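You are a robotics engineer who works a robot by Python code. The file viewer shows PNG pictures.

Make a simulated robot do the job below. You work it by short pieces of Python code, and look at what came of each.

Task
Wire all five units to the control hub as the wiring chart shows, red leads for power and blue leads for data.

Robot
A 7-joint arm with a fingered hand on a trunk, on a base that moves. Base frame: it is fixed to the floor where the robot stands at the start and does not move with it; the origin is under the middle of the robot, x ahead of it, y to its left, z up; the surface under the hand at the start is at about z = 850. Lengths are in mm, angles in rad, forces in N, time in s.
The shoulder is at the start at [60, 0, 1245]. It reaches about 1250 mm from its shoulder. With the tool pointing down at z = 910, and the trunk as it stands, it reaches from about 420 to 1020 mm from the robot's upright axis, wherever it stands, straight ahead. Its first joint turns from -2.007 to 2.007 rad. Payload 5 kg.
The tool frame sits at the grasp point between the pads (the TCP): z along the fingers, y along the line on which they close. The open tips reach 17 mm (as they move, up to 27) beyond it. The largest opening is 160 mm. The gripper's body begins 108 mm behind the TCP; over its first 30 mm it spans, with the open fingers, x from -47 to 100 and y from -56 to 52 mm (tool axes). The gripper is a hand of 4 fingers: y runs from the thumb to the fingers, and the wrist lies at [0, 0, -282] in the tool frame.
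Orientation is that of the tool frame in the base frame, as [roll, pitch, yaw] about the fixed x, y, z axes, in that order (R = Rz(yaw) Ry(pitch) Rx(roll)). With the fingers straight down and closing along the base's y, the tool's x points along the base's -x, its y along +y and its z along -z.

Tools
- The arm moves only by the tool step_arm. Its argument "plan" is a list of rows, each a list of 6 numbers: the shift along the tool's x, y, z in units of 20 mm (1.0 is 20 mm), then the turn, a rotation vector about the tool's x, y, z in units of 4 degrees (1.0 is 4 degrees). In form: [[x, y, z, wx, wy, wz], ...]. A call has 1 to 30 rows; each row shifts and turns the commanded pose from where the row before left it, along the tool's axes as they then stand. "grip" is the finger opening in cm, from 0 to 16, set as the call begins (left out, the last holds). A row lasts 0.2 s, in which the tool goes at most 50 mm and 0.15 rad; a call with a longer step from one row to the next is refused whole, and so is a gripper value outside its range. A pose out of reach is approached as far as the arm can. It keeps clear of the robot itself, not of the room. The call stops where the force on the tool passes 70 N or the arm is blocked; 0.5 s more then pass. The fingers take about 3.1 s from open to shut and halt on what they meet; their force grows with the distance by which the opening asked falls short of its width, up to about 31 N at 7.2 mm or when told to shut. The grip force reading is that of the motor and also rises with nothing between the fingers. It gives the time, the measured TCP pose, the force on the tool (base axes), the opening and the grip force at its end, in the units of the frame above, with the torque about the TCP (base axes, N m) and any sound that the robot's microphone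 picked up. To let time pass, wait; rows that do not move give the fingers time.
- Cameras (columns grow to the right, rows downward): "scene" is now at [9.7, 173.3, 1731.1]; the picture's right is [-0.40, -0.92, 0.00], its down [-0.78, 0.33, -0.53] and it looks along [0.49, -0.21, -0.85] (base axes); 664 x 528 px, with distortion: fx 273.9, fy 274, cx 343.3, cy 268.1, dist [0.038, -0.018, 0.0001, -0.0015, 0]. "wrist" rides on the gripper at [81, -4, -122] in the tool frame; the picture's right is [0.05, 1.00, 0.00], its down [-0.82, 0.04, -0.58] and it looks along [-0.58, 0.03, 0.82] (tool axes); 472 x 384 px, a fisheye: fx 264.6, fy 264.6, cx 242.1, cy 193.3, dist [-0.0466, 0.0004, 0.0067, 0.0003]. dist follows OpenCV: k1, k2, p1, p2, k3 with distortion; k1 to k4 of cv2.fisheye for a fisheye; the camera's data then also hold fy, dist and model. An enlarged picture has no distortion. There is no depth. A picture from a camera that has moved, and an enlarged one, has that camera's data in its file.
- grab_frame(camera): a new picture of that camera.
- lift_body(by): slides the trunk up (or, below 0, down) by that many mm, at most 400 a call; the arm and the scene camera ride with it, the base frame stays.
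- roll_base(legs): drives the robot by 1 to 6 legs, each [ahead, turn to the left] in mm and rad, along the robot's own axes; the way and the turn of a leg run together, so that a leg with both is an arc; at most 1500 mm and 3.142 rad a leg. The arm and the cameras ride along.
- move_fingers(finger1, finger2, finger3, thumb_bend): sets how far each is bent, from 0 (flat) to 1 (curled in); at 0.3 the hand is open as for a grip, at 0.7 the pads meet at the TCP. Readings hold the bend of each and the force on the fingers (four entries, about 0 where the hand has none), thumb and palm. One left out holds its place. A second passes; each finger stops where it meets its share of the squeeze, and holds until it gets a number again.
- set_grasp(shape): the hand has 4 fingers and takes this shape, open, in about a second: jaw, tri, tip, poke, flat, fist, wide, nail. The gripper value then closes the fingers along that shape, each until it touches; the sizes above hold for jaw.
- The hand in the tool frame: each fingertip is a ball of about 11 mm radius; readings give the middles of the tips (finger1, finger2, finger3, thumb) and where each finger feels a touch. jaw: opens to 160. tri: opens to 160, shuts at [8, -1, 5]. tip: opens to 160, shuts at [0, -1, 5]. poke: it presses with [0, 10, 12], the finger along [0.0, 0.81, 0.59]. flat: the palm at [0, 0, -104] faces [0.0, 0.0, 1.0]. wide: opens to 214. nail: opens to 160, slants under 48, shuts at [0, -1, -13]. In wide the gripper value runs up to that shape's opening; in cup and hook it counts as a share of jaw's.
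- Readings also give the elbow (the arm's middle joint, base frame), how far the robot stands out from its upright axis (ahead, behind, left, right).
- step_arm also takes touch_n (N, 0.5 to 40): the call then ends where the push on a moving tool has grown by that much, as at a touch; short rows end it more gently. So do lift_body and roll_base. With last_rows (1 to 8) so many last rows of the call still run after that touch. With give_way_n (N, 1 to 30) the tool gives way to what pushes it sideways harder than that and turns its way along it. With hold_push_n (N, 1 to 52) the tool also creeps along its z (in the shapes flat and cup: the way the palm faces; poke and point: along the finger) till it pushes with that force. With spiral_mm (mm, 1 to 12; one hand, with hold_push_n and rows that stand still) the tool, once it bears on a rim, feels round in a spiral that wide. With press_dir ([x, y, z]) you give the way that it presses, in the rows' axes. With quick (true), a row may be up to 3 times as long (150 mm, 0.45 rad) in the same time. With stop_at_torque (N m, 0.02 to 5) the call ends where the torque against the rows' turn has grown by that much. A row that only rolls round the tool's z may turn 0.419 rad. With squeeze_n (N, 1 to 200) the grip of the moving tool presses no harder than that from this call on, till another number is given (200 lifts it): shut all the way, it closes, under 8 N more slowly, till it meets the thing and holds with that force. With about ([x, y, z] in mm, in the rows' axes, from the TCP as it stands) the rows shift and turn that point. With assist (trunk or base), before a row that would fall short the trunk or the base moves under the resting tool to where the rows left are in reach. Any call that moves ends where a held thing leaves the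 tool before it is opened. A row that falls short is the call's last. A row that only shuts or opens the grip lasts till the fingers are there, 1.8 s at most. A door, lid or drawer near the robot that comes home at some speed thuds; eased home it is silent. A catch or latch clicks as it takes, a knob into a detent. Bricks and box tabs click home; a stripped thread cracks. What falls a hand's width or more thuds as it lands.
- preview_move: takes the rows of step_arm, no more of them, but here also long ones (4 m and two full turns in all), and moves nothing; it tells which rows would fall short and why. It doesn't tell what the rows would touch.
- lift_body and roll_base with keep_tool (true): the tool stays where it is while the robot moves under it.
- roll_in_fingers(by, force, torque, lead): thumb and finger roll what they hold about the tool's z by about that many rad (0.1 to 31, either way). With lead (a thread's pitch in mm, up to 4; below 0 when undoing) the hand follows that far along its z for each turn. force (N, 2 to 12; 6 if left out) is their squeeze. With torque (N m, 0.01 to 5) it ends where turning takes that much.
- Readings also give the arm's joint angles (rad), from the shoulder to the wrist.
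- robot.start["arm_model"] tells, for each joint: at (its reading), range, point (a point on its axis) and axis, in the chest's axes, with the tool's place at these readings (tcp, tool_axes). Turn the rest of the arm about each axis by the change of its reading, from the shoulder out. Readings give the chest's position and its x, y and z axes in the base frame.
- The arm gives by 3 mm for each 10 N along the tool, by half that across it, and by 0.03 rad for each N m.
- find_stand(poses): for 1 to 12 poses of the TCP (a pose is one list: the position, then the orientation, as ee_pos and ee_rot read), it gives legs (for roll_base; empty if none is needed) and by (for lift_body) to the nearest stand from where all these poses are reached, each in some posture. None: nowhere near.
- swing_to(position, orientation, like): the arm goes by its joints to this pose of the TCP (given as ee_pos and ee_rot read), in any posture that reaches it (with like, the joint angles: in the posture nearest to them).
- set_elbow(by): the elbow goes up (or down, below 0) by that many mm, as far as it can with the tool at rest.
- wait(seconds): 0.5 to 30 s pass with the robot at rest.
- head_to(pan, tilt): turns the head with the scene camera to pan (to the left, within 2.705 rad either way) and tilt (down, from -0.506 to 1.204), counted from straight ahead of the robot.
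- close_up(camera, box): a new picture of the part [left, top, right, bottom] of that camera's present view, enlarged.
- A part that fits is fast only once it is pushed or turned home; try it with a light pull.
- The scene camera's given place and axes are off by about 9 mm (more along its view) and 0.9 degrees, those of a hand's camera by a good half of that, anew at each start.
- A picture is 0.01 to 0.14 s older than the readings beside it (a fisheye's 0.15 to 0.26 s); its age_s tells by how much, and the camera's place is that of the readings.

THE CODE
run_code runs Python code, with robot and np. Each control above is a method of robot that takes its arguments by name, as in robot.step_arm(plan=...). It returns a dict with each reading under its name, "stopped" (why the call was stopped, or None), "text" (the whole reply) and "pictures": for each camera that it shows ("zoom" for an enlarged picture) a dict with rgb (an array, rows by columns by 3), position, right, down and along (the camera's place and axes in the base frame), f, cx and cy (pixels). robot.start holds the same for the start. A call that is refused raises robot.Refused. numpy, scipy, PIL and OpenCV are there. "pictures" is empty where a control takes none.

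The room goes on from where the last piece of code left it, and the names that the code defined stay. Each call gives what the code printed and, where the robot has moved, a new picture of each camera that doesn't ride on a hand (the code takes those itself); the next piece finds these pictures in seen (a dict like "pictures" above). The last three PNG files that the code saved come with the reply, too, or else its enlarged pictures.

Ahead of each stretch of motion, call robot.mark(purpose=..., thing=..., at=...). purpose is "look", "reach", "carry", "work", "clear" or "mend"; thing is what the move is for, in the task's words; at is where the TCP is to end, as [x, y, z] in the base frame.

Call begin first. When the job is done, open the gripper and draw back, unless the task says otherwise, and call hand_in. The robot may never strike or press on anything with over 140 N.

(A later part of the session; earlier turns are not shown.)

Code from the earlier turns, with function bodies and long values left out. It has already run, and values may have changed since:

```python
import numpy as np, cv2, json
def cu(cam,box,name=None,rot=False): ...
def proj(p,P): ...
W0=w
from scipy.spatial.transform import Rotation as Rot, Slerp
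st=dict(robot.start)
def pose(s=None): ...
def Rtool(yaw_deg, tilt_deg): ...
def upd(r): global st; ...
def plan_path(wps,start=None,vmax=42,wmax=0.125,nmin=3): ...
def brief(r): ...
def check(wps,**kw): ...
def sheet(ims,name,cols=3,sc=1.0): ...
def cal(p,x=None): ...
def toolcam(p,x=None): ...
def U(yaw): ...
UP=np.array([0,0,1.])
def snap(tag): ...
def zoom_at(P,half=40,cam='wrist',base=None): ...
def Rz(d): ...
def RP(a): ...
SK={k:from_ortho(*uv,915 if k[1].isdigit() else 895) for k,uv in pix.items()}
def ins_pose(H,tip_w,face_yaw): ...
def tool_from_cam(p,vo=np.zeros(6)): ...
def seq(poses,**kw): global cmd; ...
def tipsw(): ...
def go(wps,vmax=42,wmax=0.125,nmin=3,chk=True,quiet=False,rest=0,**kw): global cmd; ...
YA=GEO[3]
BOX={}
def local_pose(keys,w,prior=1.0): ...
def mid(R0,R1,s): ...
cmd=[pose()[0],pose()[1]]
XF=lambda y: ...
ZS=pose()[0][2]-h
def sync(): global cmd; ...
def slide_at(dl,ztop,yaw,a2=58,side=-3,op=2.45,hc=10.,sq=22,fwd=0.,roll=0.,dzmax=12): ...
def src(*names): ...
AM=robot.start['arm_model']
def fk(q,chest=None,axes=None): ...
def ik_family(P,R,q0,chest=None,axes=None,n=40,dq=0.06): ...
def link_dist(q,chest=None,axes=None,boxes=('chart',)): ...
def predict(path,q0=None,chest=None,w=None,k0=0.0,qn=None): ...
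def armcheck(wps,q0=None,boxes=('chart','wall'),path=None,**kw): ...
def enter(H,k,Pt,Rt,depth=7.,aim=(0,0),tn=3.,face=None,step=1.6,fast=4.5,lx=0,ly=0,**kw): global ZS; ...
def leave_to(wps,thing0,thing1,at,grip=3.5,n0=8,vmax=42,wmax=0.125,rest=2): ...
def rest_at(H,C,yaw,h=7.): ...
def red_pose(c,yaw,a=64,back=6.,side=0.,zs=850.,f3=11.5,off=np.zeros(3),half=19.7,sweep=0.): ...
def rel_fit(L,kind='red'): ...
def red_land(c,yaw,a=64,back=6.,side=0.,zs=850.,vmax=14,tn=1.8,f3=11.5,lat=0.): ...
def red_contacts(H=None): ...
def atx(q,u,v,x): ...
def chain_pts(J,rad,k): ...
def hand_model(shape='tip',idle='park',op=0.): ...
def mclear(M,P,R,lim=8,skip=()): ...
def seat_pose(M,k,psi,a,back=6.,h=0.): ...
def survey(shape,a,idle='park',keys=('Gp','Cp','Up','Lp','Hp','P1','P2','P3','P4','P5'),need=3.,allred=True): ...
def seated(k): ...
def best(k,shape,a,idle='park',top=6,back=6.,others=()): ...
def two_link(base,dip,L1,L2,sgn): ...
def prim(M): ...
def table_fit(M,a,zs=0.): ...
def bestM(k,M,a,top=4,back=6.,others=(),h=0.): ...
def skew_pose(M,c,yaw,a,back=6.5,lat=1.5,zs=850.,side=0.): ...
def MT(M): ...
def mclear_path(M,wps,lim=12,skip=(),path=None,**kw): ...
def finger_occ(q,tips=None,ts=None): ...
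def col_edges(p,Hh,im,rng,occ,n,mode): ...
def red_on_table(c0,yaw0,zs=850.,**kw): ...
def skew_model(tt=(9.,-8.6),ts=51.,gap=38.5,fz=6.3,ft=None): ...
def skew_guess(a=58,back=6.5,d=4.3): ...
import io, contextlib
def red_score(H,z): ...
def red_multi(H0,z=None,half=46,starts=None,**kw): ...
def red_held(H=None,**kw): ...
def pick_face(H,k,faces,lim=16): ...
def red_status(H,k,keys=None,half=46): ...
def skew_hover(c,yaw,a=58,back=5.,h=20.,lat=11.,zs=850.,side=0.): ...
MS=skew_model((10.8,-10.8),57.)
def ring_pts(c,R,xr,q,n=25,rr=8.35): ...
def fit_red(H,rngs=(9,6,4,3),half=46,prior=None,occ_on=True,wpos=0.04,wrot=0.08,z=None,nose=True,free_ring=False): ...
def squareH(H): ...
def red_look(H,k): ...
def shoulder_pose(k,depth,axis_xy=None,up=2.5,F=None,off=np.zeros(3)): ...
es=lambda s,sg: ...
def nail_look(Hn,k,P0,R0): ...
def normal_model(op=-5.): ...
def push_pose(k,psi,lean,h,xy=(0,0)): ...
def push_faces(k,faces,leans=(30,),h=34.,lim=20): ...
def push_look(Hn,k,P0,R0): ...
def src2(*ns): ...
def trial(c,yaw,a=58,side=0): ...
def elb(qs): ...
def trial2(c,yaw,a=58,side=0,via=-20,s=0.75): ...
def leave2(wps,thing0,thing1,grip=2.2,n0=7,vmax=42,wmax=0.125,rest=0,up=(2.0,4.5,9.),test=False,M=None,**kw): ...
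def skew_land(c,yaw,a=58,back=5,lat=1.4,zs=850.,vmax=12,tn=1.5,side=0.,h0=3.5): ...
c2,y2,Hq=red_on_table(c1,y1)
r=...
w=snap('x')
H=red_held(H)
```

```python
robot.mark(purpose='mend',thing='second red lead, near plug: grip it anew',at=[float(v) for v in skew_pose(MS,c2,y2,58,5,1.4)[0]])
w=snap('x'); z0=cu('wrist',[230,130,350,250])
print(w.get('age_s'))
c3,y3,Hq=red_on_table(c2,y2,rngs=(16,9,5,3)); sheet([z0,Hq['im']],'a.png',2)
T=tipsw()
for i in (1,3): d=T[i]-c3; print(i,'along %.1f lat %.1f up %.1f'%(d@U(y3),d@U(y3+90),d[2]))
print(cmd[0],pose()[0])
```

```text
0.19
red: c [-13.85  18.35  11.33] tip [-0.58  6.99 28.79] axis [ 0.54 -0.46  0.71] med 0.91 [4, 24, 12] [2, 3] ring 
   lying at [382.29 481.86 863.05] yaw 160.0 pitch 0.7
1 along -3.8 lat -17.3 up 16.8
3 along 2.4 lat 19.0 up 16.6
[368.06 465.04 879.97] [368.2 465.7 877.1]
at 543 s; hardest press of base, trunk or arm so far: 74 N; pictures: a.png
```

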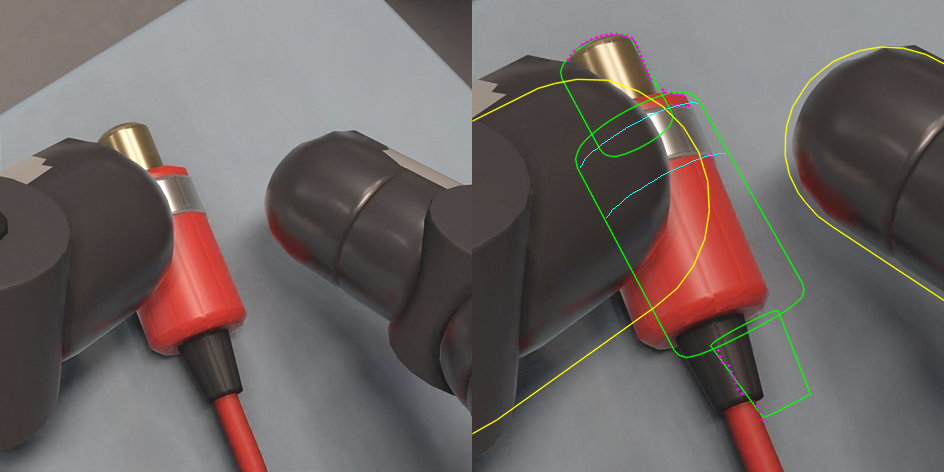

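```python
r=upd(robot.move_fingers(thumb_bend=0.82,finger2=0.485)); brief(r)
w=snap('x')
def red_table_multi(c0,yaw0,zs=850.,span=(0,3,-3,6,-6),**kw):
    res=[]; P,R=pose(); u,v=proj(toolcam(W0),R.T@(np.r_[c0[:2],zs+8.4]-P))[0]; half=50
    z=cu('wrist',[int(u-half),int(v-half),int(u-half)+2*half,int(v-half)+2*half])
    for dl in span:
        for da in (0,4,-4):
            with contextlib.redirect_stdout(io.StringIO()):
                try: c,y,Hq=red_on_table(np.array(c0)+dl*U(yaw0+90)+da*U(yaw0),yaw0,zs,z=z,rngs=(14,8,5,3),**kw)
                except Exception as e: continue
            res.append((Hq['inl']-red_score(Hq,z)/12.,c,y,Hq))
    res.sort(key=lambda r:-r[0]); print([(round(r[0]),r[1].round(1).tolist(),round(r[2],1)) for r in res[:4]]); return res[0][1:]
c3,y3,Hq=red_table_multi(c2,y2); sheet([w,Hq['im']],'a.png',2)
T=tipsw()
for i in (1,3): d=T[i]-c3; print(i,'along %.1f lat %.1f up %.1f'%(d@U(y3),d@U(y3+90),d[2]))
```

```text
t 543.7 stop None pos [368.2, 465.7, 877.1] F [0.2, 0.05, -0.01] T [0.04, -0.01, 0.01] q [-0.328, 1.328, 0.218, 1.864, 1.33, 0.827, -1.775]
   bend [0.0, 0.48, 0.0, 0.82] ff [0.0, 0.0, 0.0, 0.0, 0.0, 0.0] tips [-0.3, 53.7, 5.5] [-0.4, 10.2, -9.8] err [ 0.14  0.66 -2.87] [-0.12 -0.23 -0.11]
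   >> hardest press of base, trunk or arm so far: 74 N
   >> stops so far: 1
[(57, [380.0, 483.3, 857.9], np.float64(151.5)), (56, [380.3, 482.1, 859.6], np.float64(151.2)), (24, [381.7, 487.1, 857.4], np.float64(157.4)), (14, [382.4, 486.3, 858.2], np.float64(154.8))]
1 along -11.6 lat -30.7 up 26.0
3 along -9.2 lat 15.3 up 25.6
at 544 s; hardest press of base, trunk or arm so far: 74 N; pictures: scene, a.png
```

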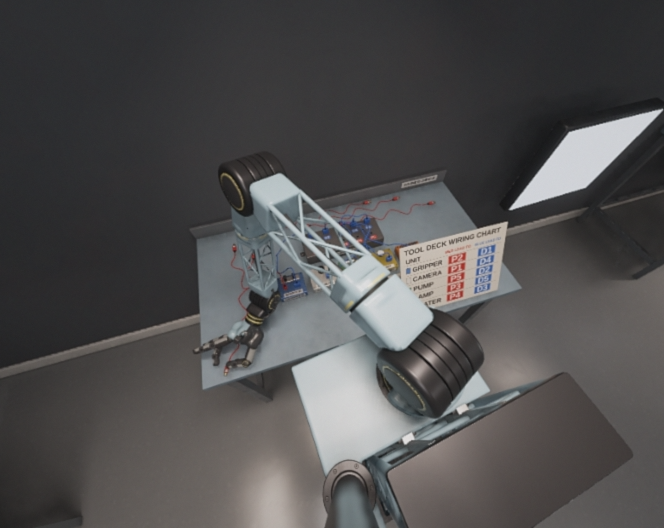

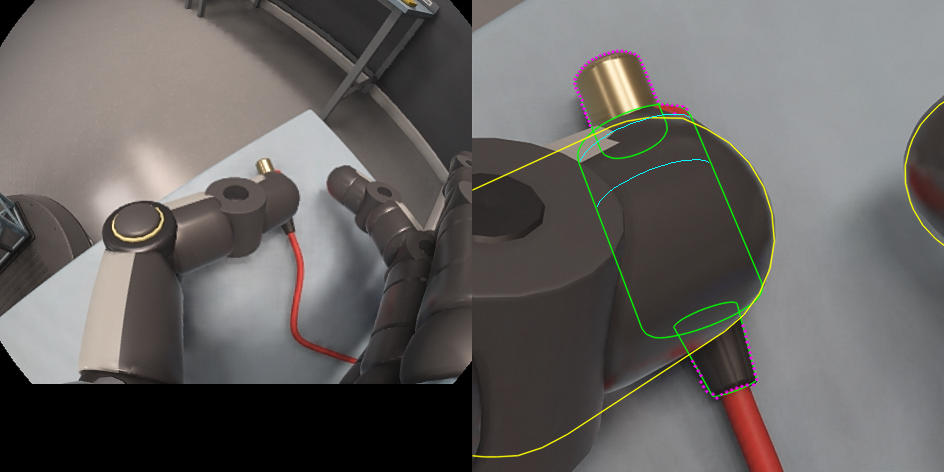

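```python
NAILD=np.array([-7.7,3.8,15.0])
def land_pose(c,yaw,a=58,back=4.5,gap=0.8,zs=850.,side=0.,T=None,air=0.4,hf=11.2):
    T=np.array(st['fingertips'][3])*[0,1,1] if T is None else np.array(T,float); F=np.array([0,T[1]+np.sqrt(38.5**2-(7.6-T[2])**2),7.6])
    e=(F-T)/np.linalg.norm(F-T); Q=np.stack([[1,0,0],e,np.cross([1,0,0],e)],1); best_=None
    for ro in np.arange(-8,8,0.1):
        R=Rot.from_rotvec(np.radians(ro)*U(yaw+side)).as_matrix()@Rtool(yaw+side,a)@Q.T
        z0=air-min((R@(T+NAILD))[2],(R@T)[2]-12.2); err=abs((R@F)[2]+z0-hf)
        if best_ is None or err<best_[0]: best_=(err,R,z0,ro)
    _,R,z0,ro=best_; ht=(R@T)[2]+z0-8.4; latT=np.sqrt((20.3+gap)**2-ht**2)
    Tw=np.array(c)*[1,1,0]-(back+latT*np.tan(np.radians(side)))*U(yaw)+latT*U(yaw+90); P=Tw-(R@T)*[1,1,0]+UP*(zs+z0)
    return P,R
def land(c,yaw,vmax=12,h0=1.6,lat0=0.6,**kw):
    sync(); Pg,Rg=land_pose(c,yaw,**kw); print('clearance',mclear(MT(MS),Pg,Rg,lim=10))
    P=pose()[0]; ul=U(yaw+90); hgt=P[2]-Pg[2]
    wps=[(Pg+(h0+min(9,hgt*0.45))*UP+3*ul,Rg),(Pg+h0*UP+lat0*ul,Rg)] if hgt>12 else [(Pg+h0*UP+lat0*ul,Rg)]
    r=seq(plan_path(wps,vmax=vmax,nmin=3))
    if r['stopped']: return None
    P,R=pose(); T=np.array(st['fingertips'][3]); dR=Rg@R.T; e=(Pg+Rg@T)-(P+R@T)
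    r=seq([(cmd[0]+e*0.6,cmd[1]),(cmd[0]+e,cmd[1])]); P,R=pose(); T=np.array(st['fingertips'][3])
    print('nail over table %.1f'%((P+R@(T+NAILD))[2]-kw.get('zs',850.)),'tips z',(tipsw()[:,2]-850).round(1))
    for i in (1,3): d=tipsw()[i]-c; print(i,'along %.1f lat %.1f up %.1f'%(d@U(yaw),d@U(yaw+90),d[2]))
    return r
c3=np.array([380.1,483.0,858.4]); y3=151.4
r=land(c3,y3)
w=snap('x'); c4,y4,Hq=red_on_table(c3,y3); sheet([w,Hq['im']],'a.png',2)
for i in (1,3): d=tipsw()[i]-c4; print(i,'along %.1f lat %.1f up %.1f'%(d@U(y4),d@U(y4+90),d[2]))
```

```text
clearance {'f2/table': -0.0, 'f3/table': 1.0, 'thumb/table': 1.8}
t 544.9 stop None pos [360.1, 462.4, 858.7] F [0.0, 0.0, -0.4] T [0.0, 0.02, 0.02] q [-0.304, 1.372, 0.234, 1.876, 1.408, 0.805, -1.845]
   bend [0.0, 0.48, 0.0, 0.82] ff [0.1, 0.1, 0.0, 0.0, 0.0, 0.1] tips [-0.8, 54.2, 7.4] [-0.3, 10.5, -10.6] err [-1.5  -0.92  0.09] [-0.03  0.31 -0.01]
   >> joints allow a turn about the tool's z of: [4.712, -2.793]
   >> hardest press of base, trunk or arm so far: 74 N
   >> stops so far: 1
t 545.5 stop None pos [363.3, 463.2, 858.0] F [0.7, 0.2, -0.2] T [0.01, 0.03, -0.01] q [-0.305, 1.374, 0.234, 1.869, 1.405, 0.805, -1.84]
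   bend [0.0, 0.48, 0.0, 0.82] ff [0.0, 0.0, 0.0, 0.0, 0.1, 0.0] tips [-0.8, 54.2, 7.4] [-0.3, 10.5, -10.6] err [-0.05 -1.56  1.02] [-0.    0.3   0.06]
   >> joints allow a turn about the tool's z of: [4.712, -2.793]
   >> hardest press of base, trunk or arm so far: 74 N
   >> stops so far: 1
nail over table 1.5 tips z [62.6 13.2 13.7 14.9]
1 along -10.3 lat -26.8 up 4.8
3 along -7.0 lat 20.3 up 6.5
red: c [-1.35 25.41  5.99] tip [11.62 15.61 24.59] axis [ 0.52 -0.4   0.75] med 0.29 [61, 41, 34] [16, 25] ring 
   lying at [380.67 482.74 858.33] yaw 152.3 pitch -0.0
1 along -10.1 lat -26.6 up 4.8
3 along -6.0 lat 20.5 up 6.6
at 546 s; hardest press of base, trunk or arm so far: 74 N; pictures: scene, a.png
```

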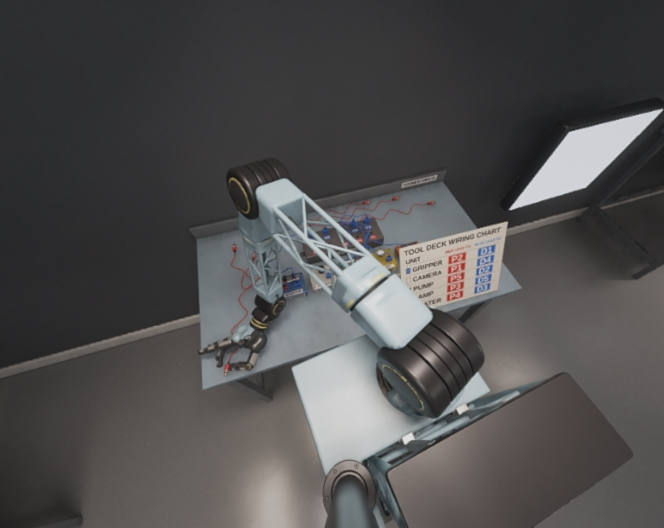

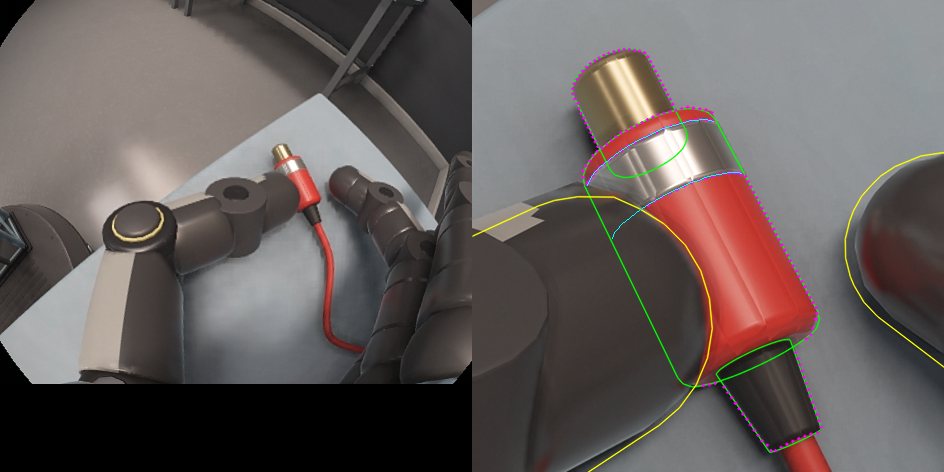

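```python
r=seq([(cmd[0]-1.3*UP+0.8*U(y4),cmd[1])]); P,R=pose(); print('nail over table %.1f'%((P+R@(np.array(st['fingertips'][3])+NAILD))[2]-850),tipsw()[:,2]-850)
r=upd(robot.move_fingers(finger2=0.66)); brief(r)
w=snap('x'); H=red_held(); sheet([w,H['im']],'a.png',2); print(tipsw()[:,2]-850)
```

```text
t 546.1 stop None pos [362.3, 464.3, 856.4] F [0.4, 0.5, 0.2] T [-0.01, -0.01, -0.01] q [-0.305, 1.377, 0.236, 1.868, 1.407, 0.803, -1.841]
   bend [0.0, 0.48, 0.0, 0.82] ff [0.0, 0.1, 0.1, 0.0, 0.1, 0.0] tips [-0.8, 54.2, 7.4] [-0.3, 10.5, -10.6] err [-0.34 -0.83  0.72] [-0.    0.3   0.06]
   >> joints allow a turn about the tool's z of: [4.712, -2.793]
   >> hardest press of base, trunk or arm so far: 74 N
   >> stops so far: 1
nail over table -0.1 [60.99 11.56 12.08 13.28]
t 547.5 stop None pos [363.2, 464.4, 858.6] F [0.88, 0.11, 3.12] T [0.15, -0.13, -0.03] q [-0.302, 1.375, 0.237, 1.871, 1.41, 0.805, -1.852]
   bend [0.0, 0.55, 0.0, 0.79] ff [0.0, 5.1, 0.1, 0.0, 6.4, 0.0] tips [-0.2, 40.1, 8.8] [-0.1, 7.6, -6.7] err [ 0.56 -0.73  2.92] [ 0.45  0.05 -0.08]
   >> touch: [-, [-2.4, 34.9, 11.0], -, [-4.6, 13.9, 2.6]]
   >> hardest press of base, trunk or arm so far: 74 N
   >> stops so far: 1
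red: c [-0.86 22.21  6.74] tip [12.01 11.54 24.92] scores [89, 82, 82, 82, 6, -84, -105, -151, -225] tips of next [[12.0, 11.5, 24.9], [12.0, 11.5, 24.9]]
   a 58.5 side -3.4
contact (off-centre deg, axial deg, dist) [(42.5, 26.7, 6.1), (34.1, 8.5, 12.1)] forces 5.1 6.4 span 36.0 opening 106.6
   offset d 3.7 back 4.5
[64.16 11.45 15.23 13.23]
at 547 s; hardest press of base, trunk or arm so far: 74 N; pictures: scene, a.png
```

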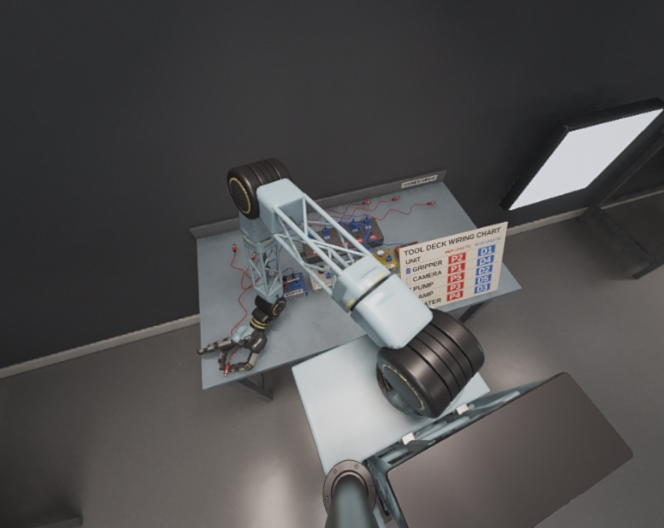

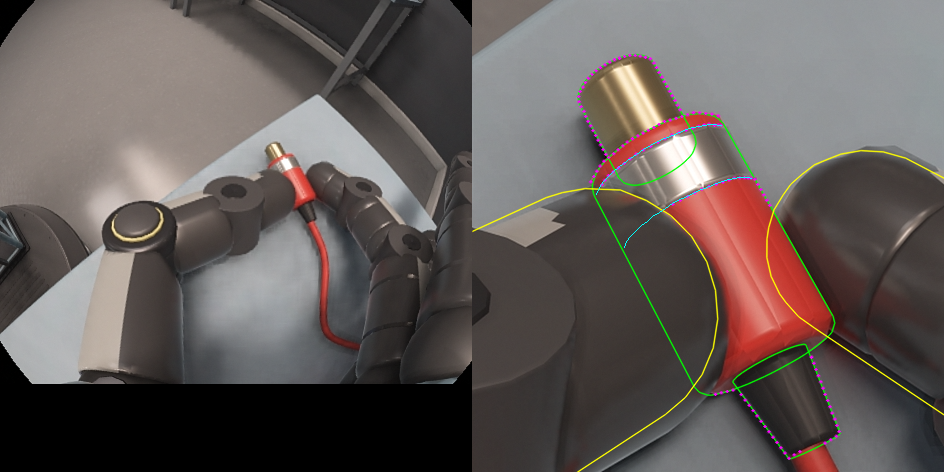

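```python
robot.mark(purpose='carry',thing='second red lead, near plug to the CAMERA power socket',at=[float(v) for v in ins_pose(H,SK['Cp']+13*UP,100)[0]])
p0,R0=cmd
r=seq([(p0+UP*h,R0) for h in (2,5,9)])
if st['finger forces'][1]<4.3:
    r=upd(robot.move_fingers(finger2=0.67)); brief(r)
w=snap('x'); H=red_held(H); sheet([w,H['im']],'a.png',2)
```

```text
t 548.4 stop None pos [362.6, 464.7, 865.2] F [-0.1, 0.2, 0.2] T [-0.02, 0.0, 0.01] q [-0.302, 1.36, 0.239, 1.883, 1.408, 0.799, -1.84]
   bend [0.0, 0.56, 0.0, 0.78] ff [0.0, 2.4, 0.0, 0.0, 2.1, 0.0] tips [-0.7, 36.3, 8.8] [-0.8, 5.0, -7.1] err [-0.04 -0.43  0.52] [-0.04  0.19 -0.05]
   >> touch: [-, [-0.8, 28.9, 5.7], -, [-2.2, 14.1, -0.7]]
   >> joints allow a turn about the tool's z of: [4.712, -2.793]
   >> hardest press of base, trunk or arm so far: 74 N
   >> stops so far: 1
t 549.3 stop None pos [362.7, 464.4, 865.0] F [0.22, 0.19, -0.29] T [-0.01, 0.03, 0.01] q [-0.302, 1.36, 0.239, 1.883, 1.407, 0.801, -1.838]
   bend [0.0, 0.58, 0.0, 0.73] ff [0.1, 4.1, 0.1, 0.0, 3.7, 0.0] tips [0.0, 31.6, 8.3] [-0.1, 2.6, -8.0] err [ 0.06 -0.73  0.32] [-0.04  0.19 -0.05]
   >> touch: [-, [-0.5, 24.8, 5.2], -, [-3.7, 9.6, -0.9]]
   >> hardest press of base, trunk or arm so far: 74 N
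   >> stops so far: 1
red: c [ 19.15  14.88 -30.82] tip [28.11  5.86 -9.64] scores [-20, -36, -38, -38, -39, -50, -64, -65, -75] tips of next [[16.3, 8.3, 17.1], [14.5, 8.8, 20.8]]
   a 68.7 side 3.1
contact (off-centre deg, axial deg, dist) [(5.2, -2.7, 7.5), (24.4, 12.1, 10.6)] forces 4.1 3.7 span 33.3 opening 112.7
   offset d -27.4 back -18.8
at 549 s; hardest press of base, trunk or arm so far: 74 N; pictures: scene, a.png
```

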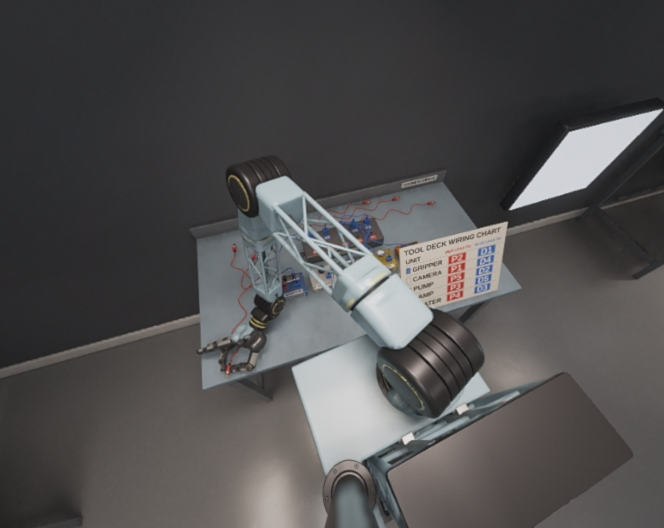

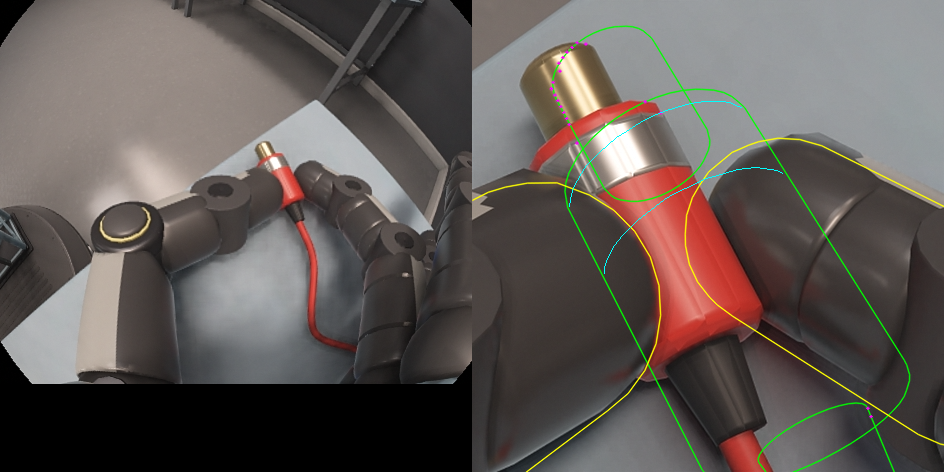

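```python
def red_held2(a=58,**kw):
    tc=st['touch']; t=np.array(st['fingertips']); G=(np.array(tc[1])+np.array(tc[3]))/2; R=MS['Q']@RP(a)
    best_=None
    for back,d in ((4.5,2.0),(7.,3.)):
        with contextlib.redirect_stdout(io.StringIO()): Hf=red_held(dict(kind='red',R=R,c=G+R@[back,0,-d]),**kw)
        s=Hf['inl']-red_score(Hf,Hf['z'])/12.
        if best_ is None or s>best_[0]: best_=(s,Hf)
    Hf=best_[1]; Rp=MS['Q'].T@Hf['R']; print('score %.0f'%best_[0],'c',Hf['c'],'tip',Hf['tip'],'a %.1f side %.1f'%(np.degrees(np.arctan2(Rp[2,0],Rp[0,0])),np.degrees(np.arcsin(Rp[1,0])))); red_contacts(Hf); return Hf
H=red_held2(); sheet([w,H['im']],'a.png',2); P,R=pose(); print(P+R@H['c'], R@H['R'][:,0])
t=np.array(st['fingertips']); ax=H['R'][:,0]
for i in (1,3): d=t[i]-H['c']; print(i,'along %.1f perp %.1f'%(d@ax,np.linalg.norm(d-ax*(d@ax))))
for i in (1,3): d=np.array(st['touch'][i])-H['c']; print('touch',i,'along %.1f perp %.1f'%(d@ax,np.linalg.norm(d-ax*(d@ax))),(H['R'].T@d).round(1))
```

```text
score 109 c [-1.15 16.01  7.28] tip [11.86  5.85 25.66] a 58.2 side -2.2
contact (off-centre deg, axial deg, dist) [(5.7, 1.7, 7.5), (25.3, 2.7, 10.6)] forces 4.1 3.7 span 33.3 opening 112.7
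   offset d 4.5 back 5.2
[372.17 479.16 863.22] [-0.89  0.45  0.  ]
1 along -5.0 perp 14.8
3 along -5.3 perp 19.7
touch 1 along -4.8 perp 7.7 [-4.8 -6.8  3.6]
touch 3 along -4.8 perp 9.6 [-4.8  9.6  0.2]
at 549 s; hardest press of base, trunk or arm so far: 74 N; pictures: a.png
```

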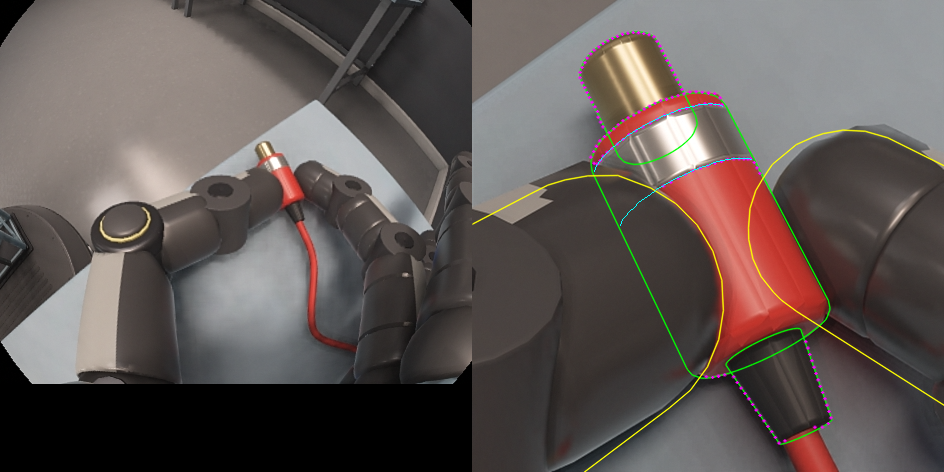

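```python
def actual_model():
    t=np.array(st['fingertips']); return skew_model(tt=tuple(t[3][1:]),ft=(t[1][1]+2,t[1][2]))
def pick_face2(H,k,faces,depth=7.,lim=18,M=None):
    M=M or actual_model()
    for f in faces: print(f,dict(sorted(mclear(MT(M),*ins_pose(H,SK[k]-depth*UP,f),lim=lim).items(),key=lambda x:x[1])[:5]))
BOX.pop('looseRn2',None)
MA=actual_model(); pick_face2(H,'Cp',range(70,150,10)); push_faces('Cp',range(70,150,10),h=32.)
face=95
Pi,Ri=ins_pose(H,SK['Cp']+13*UP,face); P0,R0=cmd
def carry_wps(Pi,Ri,h1=60,hm=130,h2=55,s1=0.1,s2=0.85,R1=None):
    P0,R0=cmd; zt=max(P0[2],Pi[2])
    return [(P0+UP*h1+0.06*(Pi-P0)*[1,1,0],mid(R0,Ri,s1)),((P0+Pi)/2*[1,1,0]+UP*(zt+hm),mid(R0,Ri,0.5) if R1 is None else R1),(Pi+UP*h2+0.04*(P0-Pi)*[1,1,0],mid(R0,Ri,max(s2,0.95))),(Pi,Ri)]
wps=carry_wps(Pi,Ri,hm=110); print(check(wps,vmax=26,wmax=0.11)); qs=armcheck(wps,vmax=26,wmax=0.11); print([round(float(q[5]),1) for q in qs],[round(float(q[4]),1) for q in qs]); print(mclear_path(MA,wps,lim=25,vmax=26,wmax=0.11))
```

```text
70 {'f2/lens': 6.6, 'f2/unitC': 9.4, 'thumb/unitC': 9.7}
80 {'f2/lens': 7.1, 'f2/unitC': 9.4, 'thumb/unitC': 9.7}
90 {'f2/lens': 9.2, 'f2/unitC': 9.4, 'thumb/unitC': 9.7}
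100 {'f2/unitC': 9.4, 'thumb/unitC': 9.7, 'f2/lens': 12.5}
110 {'f2/unitC': 9.4, 'thumb/unitC': 9.7, 'f2/lens': 16.3, 'f1/post1': 18.0}
120 {'f2/unitC': 9.4, 'thumb/unitC': 9.7, 'f1/bootGd': 17.4, 'f1/post1': 17.9}
130 {'f2/unitC': 9.4, 'thumb/unitC': 9.7, 'thumb/plugCd': 14.7, 'f1/bootGd': 15.7}
140 {'thumb/plugCd': 9.2, 'f2/unitC': 9.4, 'thumb/unitC': 9.7, 'f1/bootGd': 16.6, 'thumb/bootCd': 17.2}
30 70 {'f1/hub': -1.4, 'f2/lens': 8.7, 'thumb/unitC': 15.4, 'f2/unitC': 17.2}
30 80 {'f1/hub': 2.8, 'f2/lens': 9.7, 'thumb/unitC': 15.4, 'f2/unitC': 17.2}
30 90 {'f2/lens': 11.2, 'thumb/unitC': 15.4, 'f2/unitC': 17.2}
30 100 {'f2/lens': 12.9, 'thumb/unitC': 15.4, 'f2/unitC': 17.2, 'thumb/plugCd': 20.0}
30 110 {'f2/lens': 13.4, 'thumb/unitC': 15.4, 'f2/unitC': 17.2, 'thumb/plugCd': 17.9}
30 120 {'f1/post1': 9.4, 'f2/lens': 14.7, 'thumb/unitC': 15.4, 'thumb/plugCd': 16.7}
30 130 {'f1/post2': 3.2, 'f1/post1': 5.4, 'thumb/plugCd': 15.2, 'thumb/unitC': 15.4}
30 140 {'f1/post2': -11.0, 'f1/post1': 11.2, 'thumb/plugCd': 13.4, 'f1/plate': 14.0}
every row is in reach
arm axis distances {} end q [-1.26  1.38 -0.73  2.3   3.16  0.33 -2.34] elbow [ 238.  464. 1458.]
[0.8, 0.7, 0.7, 0.6, 0.6, 0.5, 0.5, 0.4, 0.4, 0.4, 0.3, 0.3, 0.3, 0.3, 0.4, 0.4, 0.4, 0.4, 0.4, 0.4, 0.3, 0.3, 0.3] [1.4, 1.5, 1.6, 1.6, 1.7, 1.8, 1.8, 1.9, 2.0, 2.1, 2.1, 2.2, 2.4, 2.5, 2.6, 2.7, 2.8, 2.9, 3.0, 3.0, 3.1, 3.1, 3.2]
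{'f2/table': (14.6, '1/23'), 'f3/table': (20.0, '1/23'), 'thumb/table': (16.6, '1/23'), 'f2/lens': (18.8, '23/23')}
at 549 s; hardest press of base, trunk or arm so far: 74 N; pictures: scene
```

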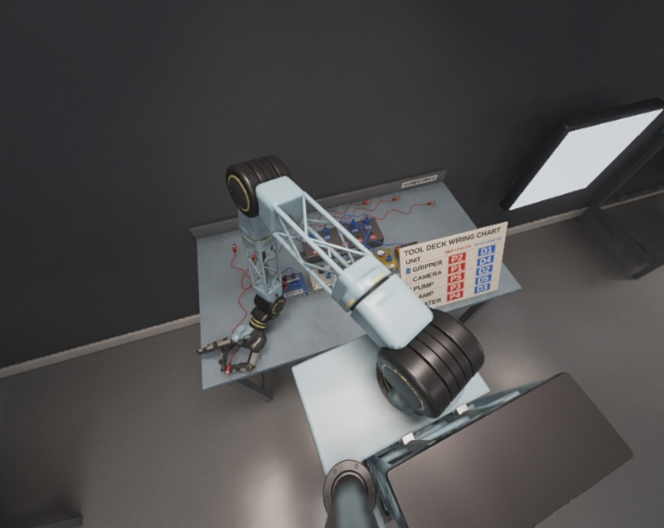

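```python
QR=np.array(AM['range'])
def path_cost(path,q0=None,boxes=('chart','wall')):
    qs=np.array(predict(path,q0)); q00=np.array(st['joint angles'] if q0 is None else q0); dq=np.diff(np.vstack([q00,qs]),axis=0)
    lim=np.maximum(0,np.maximum(QR[:,0]+0.25-qs,qs-(QR[:,1]-0.25))).max(0).sum(); dm=min(min(link_dist(q,boxes=boxes).values()) for q in qs[::2].tolist()+[qs[-1]])
    return np.linalg.norm(dq,axis=1).sum()+10*lim+max(0,100-dm)*0.1+3*max(0,np.abs(dq).max()-0.2)+1.0*abs(qs[-1][2]),qs,dm
def tune(wfun,amp=14,n=24,seed=0,q0=None,**kw):
    rng=np.random.default_rng(seed); res=[]
    for i in range(n):
        x=np.zeros(2) if i==0 else rng.uniform(-amp,amp,2)
        wps=wfun(x); c,qs,dm=path_cost(plan_path(wps,**kw),q0); res.append((c+0.01*np.linalg.norm(x),x,wps,qs,dm))
    res.sort(key=lambda r:r[0]); c,x,wps,qs,dm=res[0]; print('cost %.2f'%c,'x',x.round(1),'end q',qs[-1].round(2),'arm dist',dm,'plain cost %.2f'%[r[0] for r in res if not r[1].any()][0]); return wps,qs
def tilt(R,x): return R@Rot.from_rotvec(np.radians([x[0],x[1],0])).as_matrix()
face=110; Pi,Ri=ins_pose(H,SK['Cp']+13*UP,face); P0,R0=cmd
wps,qs=tune(lambda x:carry_wps(Pi,Ri,hm=110,R1=tilt(mid(R0,Ri,0.5),x)),amp=20,n=30,vmax=26,wmax=0.11)
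print(check(wps,vmax=26,wmax=0.11)); print([round(float(q[5]),1) for q in qs],[round(float(q[4]),1) for q in qs]); print(mclear_path(MA,wps,lim=25,vmax=26,wmax=0.11))
```

```text
cost 5.80 x [ 15.1 -17.7] end q [-0.39  1.1   0.    2.38  0.63 -0.99 -0.61] arm dist 303 plain cost 12.38
every row is in reach
[0.8, 0.7, 0.7, 0.6, 0.5, 0.5, 0.4, 0.3, 0.2, 0.2, 0.2, 0.3, 0.2, 0.1, -0.1, -0.3, -0.4, -0.5, -0.6, -0.8, -0.9, -0.9, -1.0, -1.0] [1.4, 1.5, 1.5, 1.6, 1.6, 1.6, 1.6, 1.5, 1.4, 1.3, 1.2, 1.1, 1.0, 1.1, 1.1, 0.9, 0.9, 0.8, 0.7, 0.7, 0.6, 0.6, 0.6, 0.6]
{'f2/table': (14.4, '1/24'), 'f3/table': (20.1, '1/24'), 'thumb/table': (16.3, '1/24'), 'f2/lens': (22.4, '24/24')}
at 549 s; hardest press of base, trunk or arm so far: 74 N; pictures: scene
```

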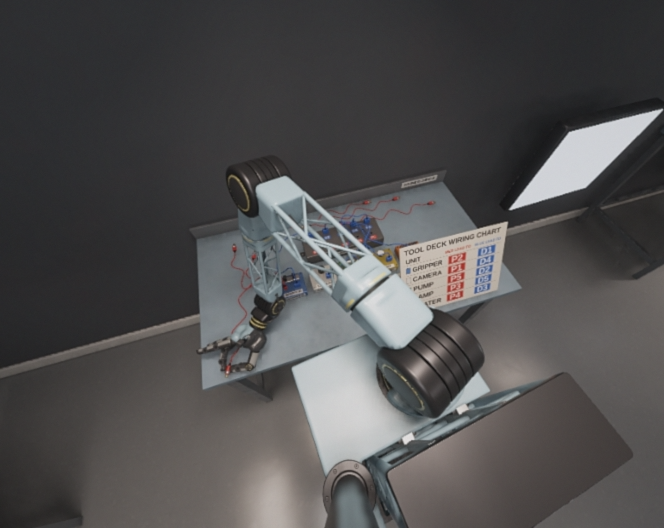

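```python
robot.mark(purpose='carry',thing='second red lead, near plug to the CAMERA power socket',at=[float(v) for v in Pi])
r=go(wps,vmax=26,wmax=0.11,rest=2)
def red_status2(H,k,keys=None):
    w=snap('ins '+k); H=red_held2(); Pt,Rt,ims=local_pose(keys or [k],w); d=(Pt+Rt@H['tip']-SK[k]); Rw=Rt@H['R']; P,R=pose()
    print('TIP-SOCKET (hub axes)',d@Rz(YA),'axis deg',np.degrees(Rw[:,0]@Rz(YA))[:2],'face %.1f'%np.degrees(np.arctan2(Rw[1,2],Rw[0,2])),'true-read',Pt-P)
    sheet([w,H['im'],zoom_at(SK[k]+5*UP,30,base=cal(w))]+ims,'a.png',3); return H,Pt,Rt
if not r['stopped']: H,Pt,Rt=red_status2(H,'Cp')
```

```text
t 554.7 stop None pos [553.1, 53.9, 920.8] F [-0.07, -0.49, -0.39] T [-0.01, -0.02, -0.02] q [-0.469, 1.103, -0.068, 2.386, 0.611, -0.946, -0.532]
   bend [0.0, 0.59, 0.0, 0.73] ff [0.0, 3.8, 0.0, 0.1, 3.4, 0.1] tips [-0.7, 30.7, 9.0] [-0.5, 1.4, -7.7] err [-0.38 -2.67 -2.15] [ 0.16  0.13 -0.12]
   >> touch: [-, [-1.2, 23.0, 5.6], -, [-3.6, 9.1, -0.5]]
   >> joints allow a turn about the tool's z of: [4.538, -3.84]
   >> hardest press of base, trunk or arm so far: 74 N
   >> stops so far: 1
score 82 c [-1.21 13.88  6.72] tip [12.33  3.24 24.43] a 56.7 side -3.9
contact (off-centre deg, axial deg, dist) [(6.3, 4.1, 8.4), (20.7, 0.8, 11.0)] forces 3.8 3.4 span 33.7 opening 113.9
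   offset d 4.0 back 4.9
Cp [-0.7  -0.63  0.  ] 0.28 59 1.52 True
TIP-SOCKET (hub axes) [-3.7  -2.53 12.2 ] axis deg [-2.39  0.52] face 109.9 true-read [-0.67  1.27  1.82]
at 555 s; hardest press of base, trunk or arm so far: 74 N; pictures: scene, a.png
```

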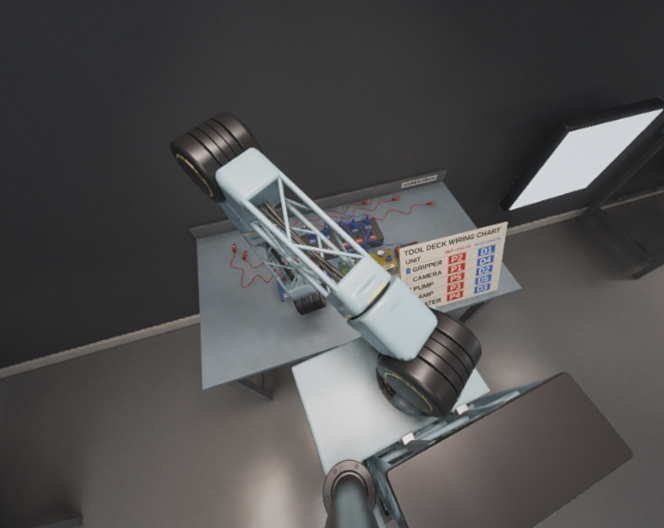

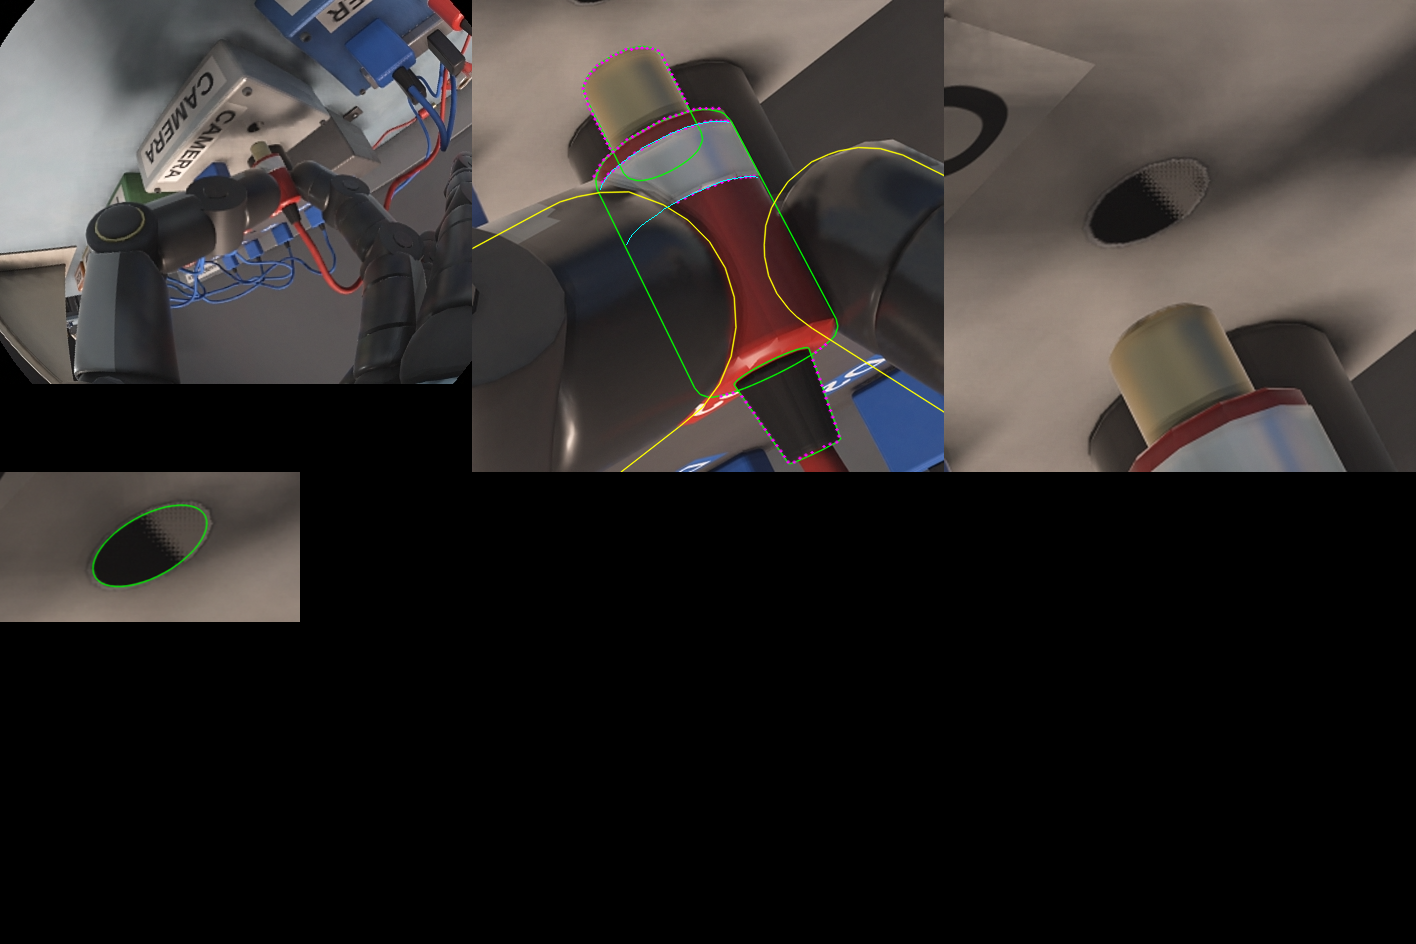

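```python
Pt2,Rt2=tool_from_cam(w:=snap('x')); print('no socket fit:',(Pt2+Rt2@H['tip']-SK['Cp'])@Rz(YA), Pt2-pose()[0])
Pt3,Rt3,_=local_pose(['Cp'],w,prior=0.4); print('tight prior:',(Pt3+Rt3@H['tip']-SK['Cp'])@Rz(YA))
robot.mark(purpose='work',thing='red plug into the CAMERA power socket',at=[float(v) for v in ins_pose(H,SK['Cp']-6*UP,face)[0]])
r=enter(H,'Cp',Pt3,Rt3,depth=6.5,tn=2.6,face=face,step=1.3)
Hs=red_look(H,'Cp')
```

```text
no socket fit: [-4.2  -3.29 12.12] [-1.25  0.57  1.74]
Cp [-0.69 -0.65  0.  ] 0.33 59 1.53 True
tight prior: [-3.71 -2.56 12.19]
t 557.3 stop stopped in row 10: the force on the tool changed by as much as was asked; the commanded pose now lies on the row's line, as far along as the tool got pos [555.6, 57.2, 905.7] F [-0.1, 0.4, 0.7] T [0.02, -0.01, 0.02] q [-0.489, 1.159, -0.066, 2.354, 0.637, -0.997, -0.515]
   bend [0.0, 0.59, 0.0, 0.73] ff [0.0, 3.6, 0.0, 0.1, 3.1, 0.0] tips [-0.7, 30.7, 9.0] [-0.2, 0.9, -9.4] err [0. 0. 0.] [ 0.    0.38 -0.1 ]
   >> touch: [-, [-0.8, 22.9, 4.6], -, [-2.9, 7.8, -1.3]]
   >> joints allow a turn about the tool's z of: [4.363, -3.665]
   >> hardest press of base, trunk or arm so far: 74 N
   >> stops so far: 1
   >> stopped in row 10: the force on the tool changed by as much as was asked; the commanded pose now lies on the row's line, as far along as the tool got
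depth about 2.4
red: c [-1.84 13.7   6.77] tip [11.68  2.98 24.45] scores [82, 81, 81, 81, 81] tips of next [[11.6, 2.9, 24.4], [11.6, 2.9, 24.4]]
   a 56.7 side -4.1
contact (off-centre deg, axial deg, dist) [(2.5, 1.2, 9.0), (21.0, 6.9, 11.0)] forces 3.6 3.1 span 35.0 opening 113.9
   offset d 5.0 back 5.1
at 557 s; hardest press of base, trunk or arm so far: 74 N; pictures: scene, a.png
```

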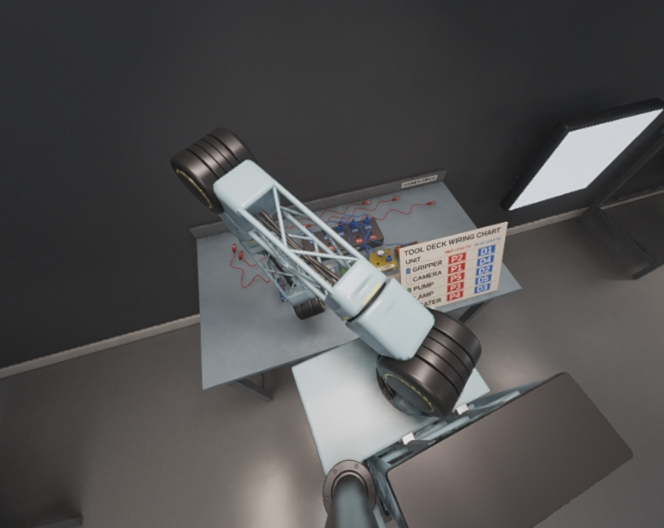

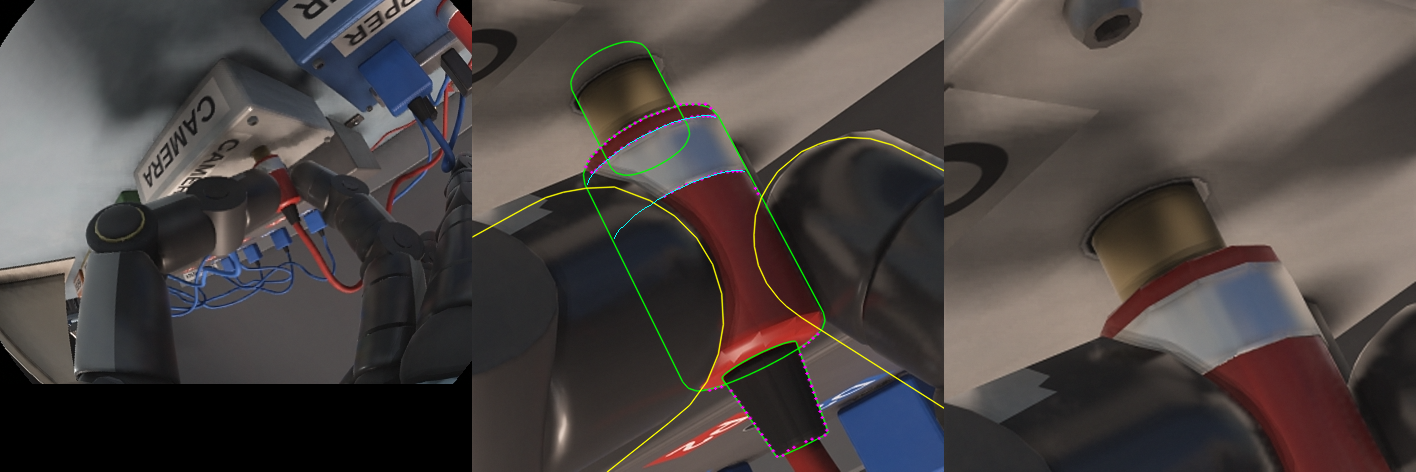

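```python
p0,R0=cmd
r=seq([(p0-UP*1.1*i,R0) for i in range(1,5)],touch_n=5.0); print('hand depth %.1f'%(ZS-r['ee_pos'][2]))
Hs2=red_look(Hs,'Cp')
def tipdepth(Hx,k):
    P,R=pose(); t=P+R@Hx['tip']-SK[k]; ax=R@Hx['R'][:,0]; print('tip rel socket',t,'lean deg',np.degrees(-ax[:2]))
tipdepth(Hs2,'Cp')
```

```text
t 558.6 stop None pos [555.9, 57.7, 902.8] F [-0.1, 0.3, 5.2] T [0.03, 0.0, -0.01] q [-0.49, 1.168, -0.065, 2.351, 0.637, -1.002, -0.511]
   bend [0.0, 0.59, 0.0, 0.73] ff [0.0, 3.8, 0.1, 0.0, 3.5, 0.0] tips [-0.7, 30.7, 9.0] [-0.2, 0.9, -9.4] err [0.3 0.5 1.5] [ 0.03  0.29 -0.15]
   >> touch: [-, [-0.7, 23.3, 5.2], -, [-2.2, 8.0, 0.2]]
   >> joints allow a turn about the tool's z of: [4.363, -3.665]
   >> hardest press of base, trunk or arm so far: 74 N
   >> stops so far: 1
hand depth 5.3
red: c [-2.99 14.68  6.19] tip [10.15  4.06 24.21] scores [72, 71, 71, 71, 71] tips of next [[10.1, 4.1, 24.2], [10.1, 4.1, 24.2]]
   a 57.8 side -3.5
contact (off-centre deg, axial deg, dist) [(3.1, 2.8, 8.3), (18.9, 13.8, 12.1)] forces 3.8 3.5 span 35.0 opening 113.2
   offset d 5.3 back 3.8
tip rel socket [ 1.43 -1.1  -5.42] lean deg [-0.62  0.85]
at 559 s; hardest press of base, trunk or arm so far: 74 N; pictures: scene, a.png
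```

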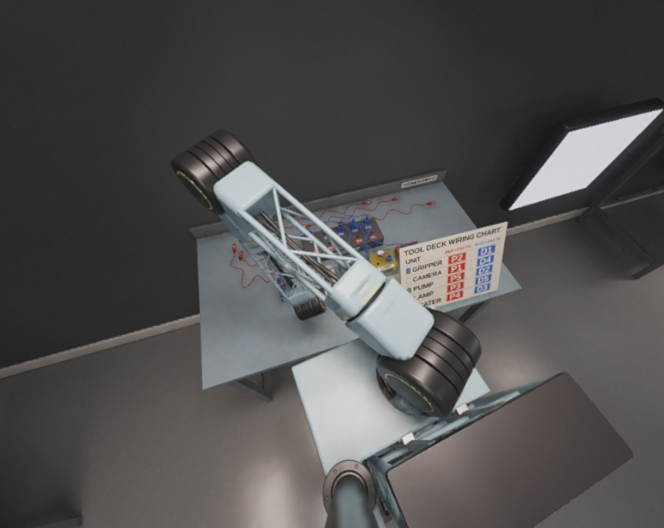

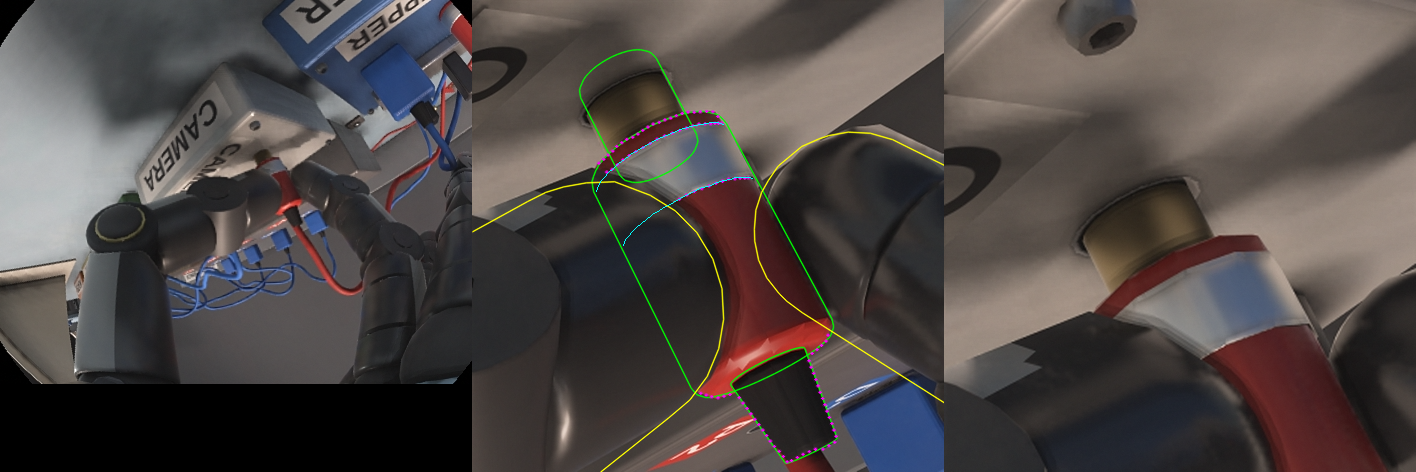

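```python
p0,R0=cmd
r=seq([(p0-UP*1.0*i,R0) for i in range(1,3)]); print('hand depth %.1f'%(ZS-r['ee_pos'][2]))
Hs3=red_look(Hs2,'Cp'); tipdepth(Hs3,'Cp')
```

```text
t 559.2 stop None pos [555.4, 57.2, 903.0] F [-0.3, 0.5, 4.5] T [0.05, -0.08, -0.02] q [-0.49, 1.169, -0.065, 2.349, 0.637, -1.004, -0.51]
   bend [0.0, 0.59, 0.0, 0.73] ff [0.0, 3.7, 0.1, 0.1, 3.9, 0.0] tips [-0.7, 30.7, 9.0] [0.5, 2.7, -9.2] err [-0.2  0.   3.7] [ 0.06  0.2  -0.09]
   >> touch: [-, [-1.9, 22.7, 5.3], -, [-1.5, 7.2, 0.5]]
   >> joints allow a turn about the tool's z of: [4.363, -3.665]
   >> hardest press of base, trunk or arm so far: 74 N
   >> stops so far: 1
hand depth 5.1
red: c [-3.73 15.16  5.35] tip [ 9.54  4.82 23.44] scores [69, 69, 68, 68, 68] tips of next [[9.6, 4.8, 23.4], [9.6, 4.7, 23.3]]
   a 57.5 side -2.9
contact (off-centre deg, axial deg, dist) [(12.7, -0.0, 8.9), (24.3, 22.4, 10.9)] forces 3.7 3.9 span 33.4 opening 113.1
   offset d 5.9 back 2.7
tip rel socket [ 1.18 -1.44 -3.98] lean deg [-1.21  0.28]
at 559 s; hardest press of base, trunk or arm so far: 74 N; pictures: scene, a.png
```

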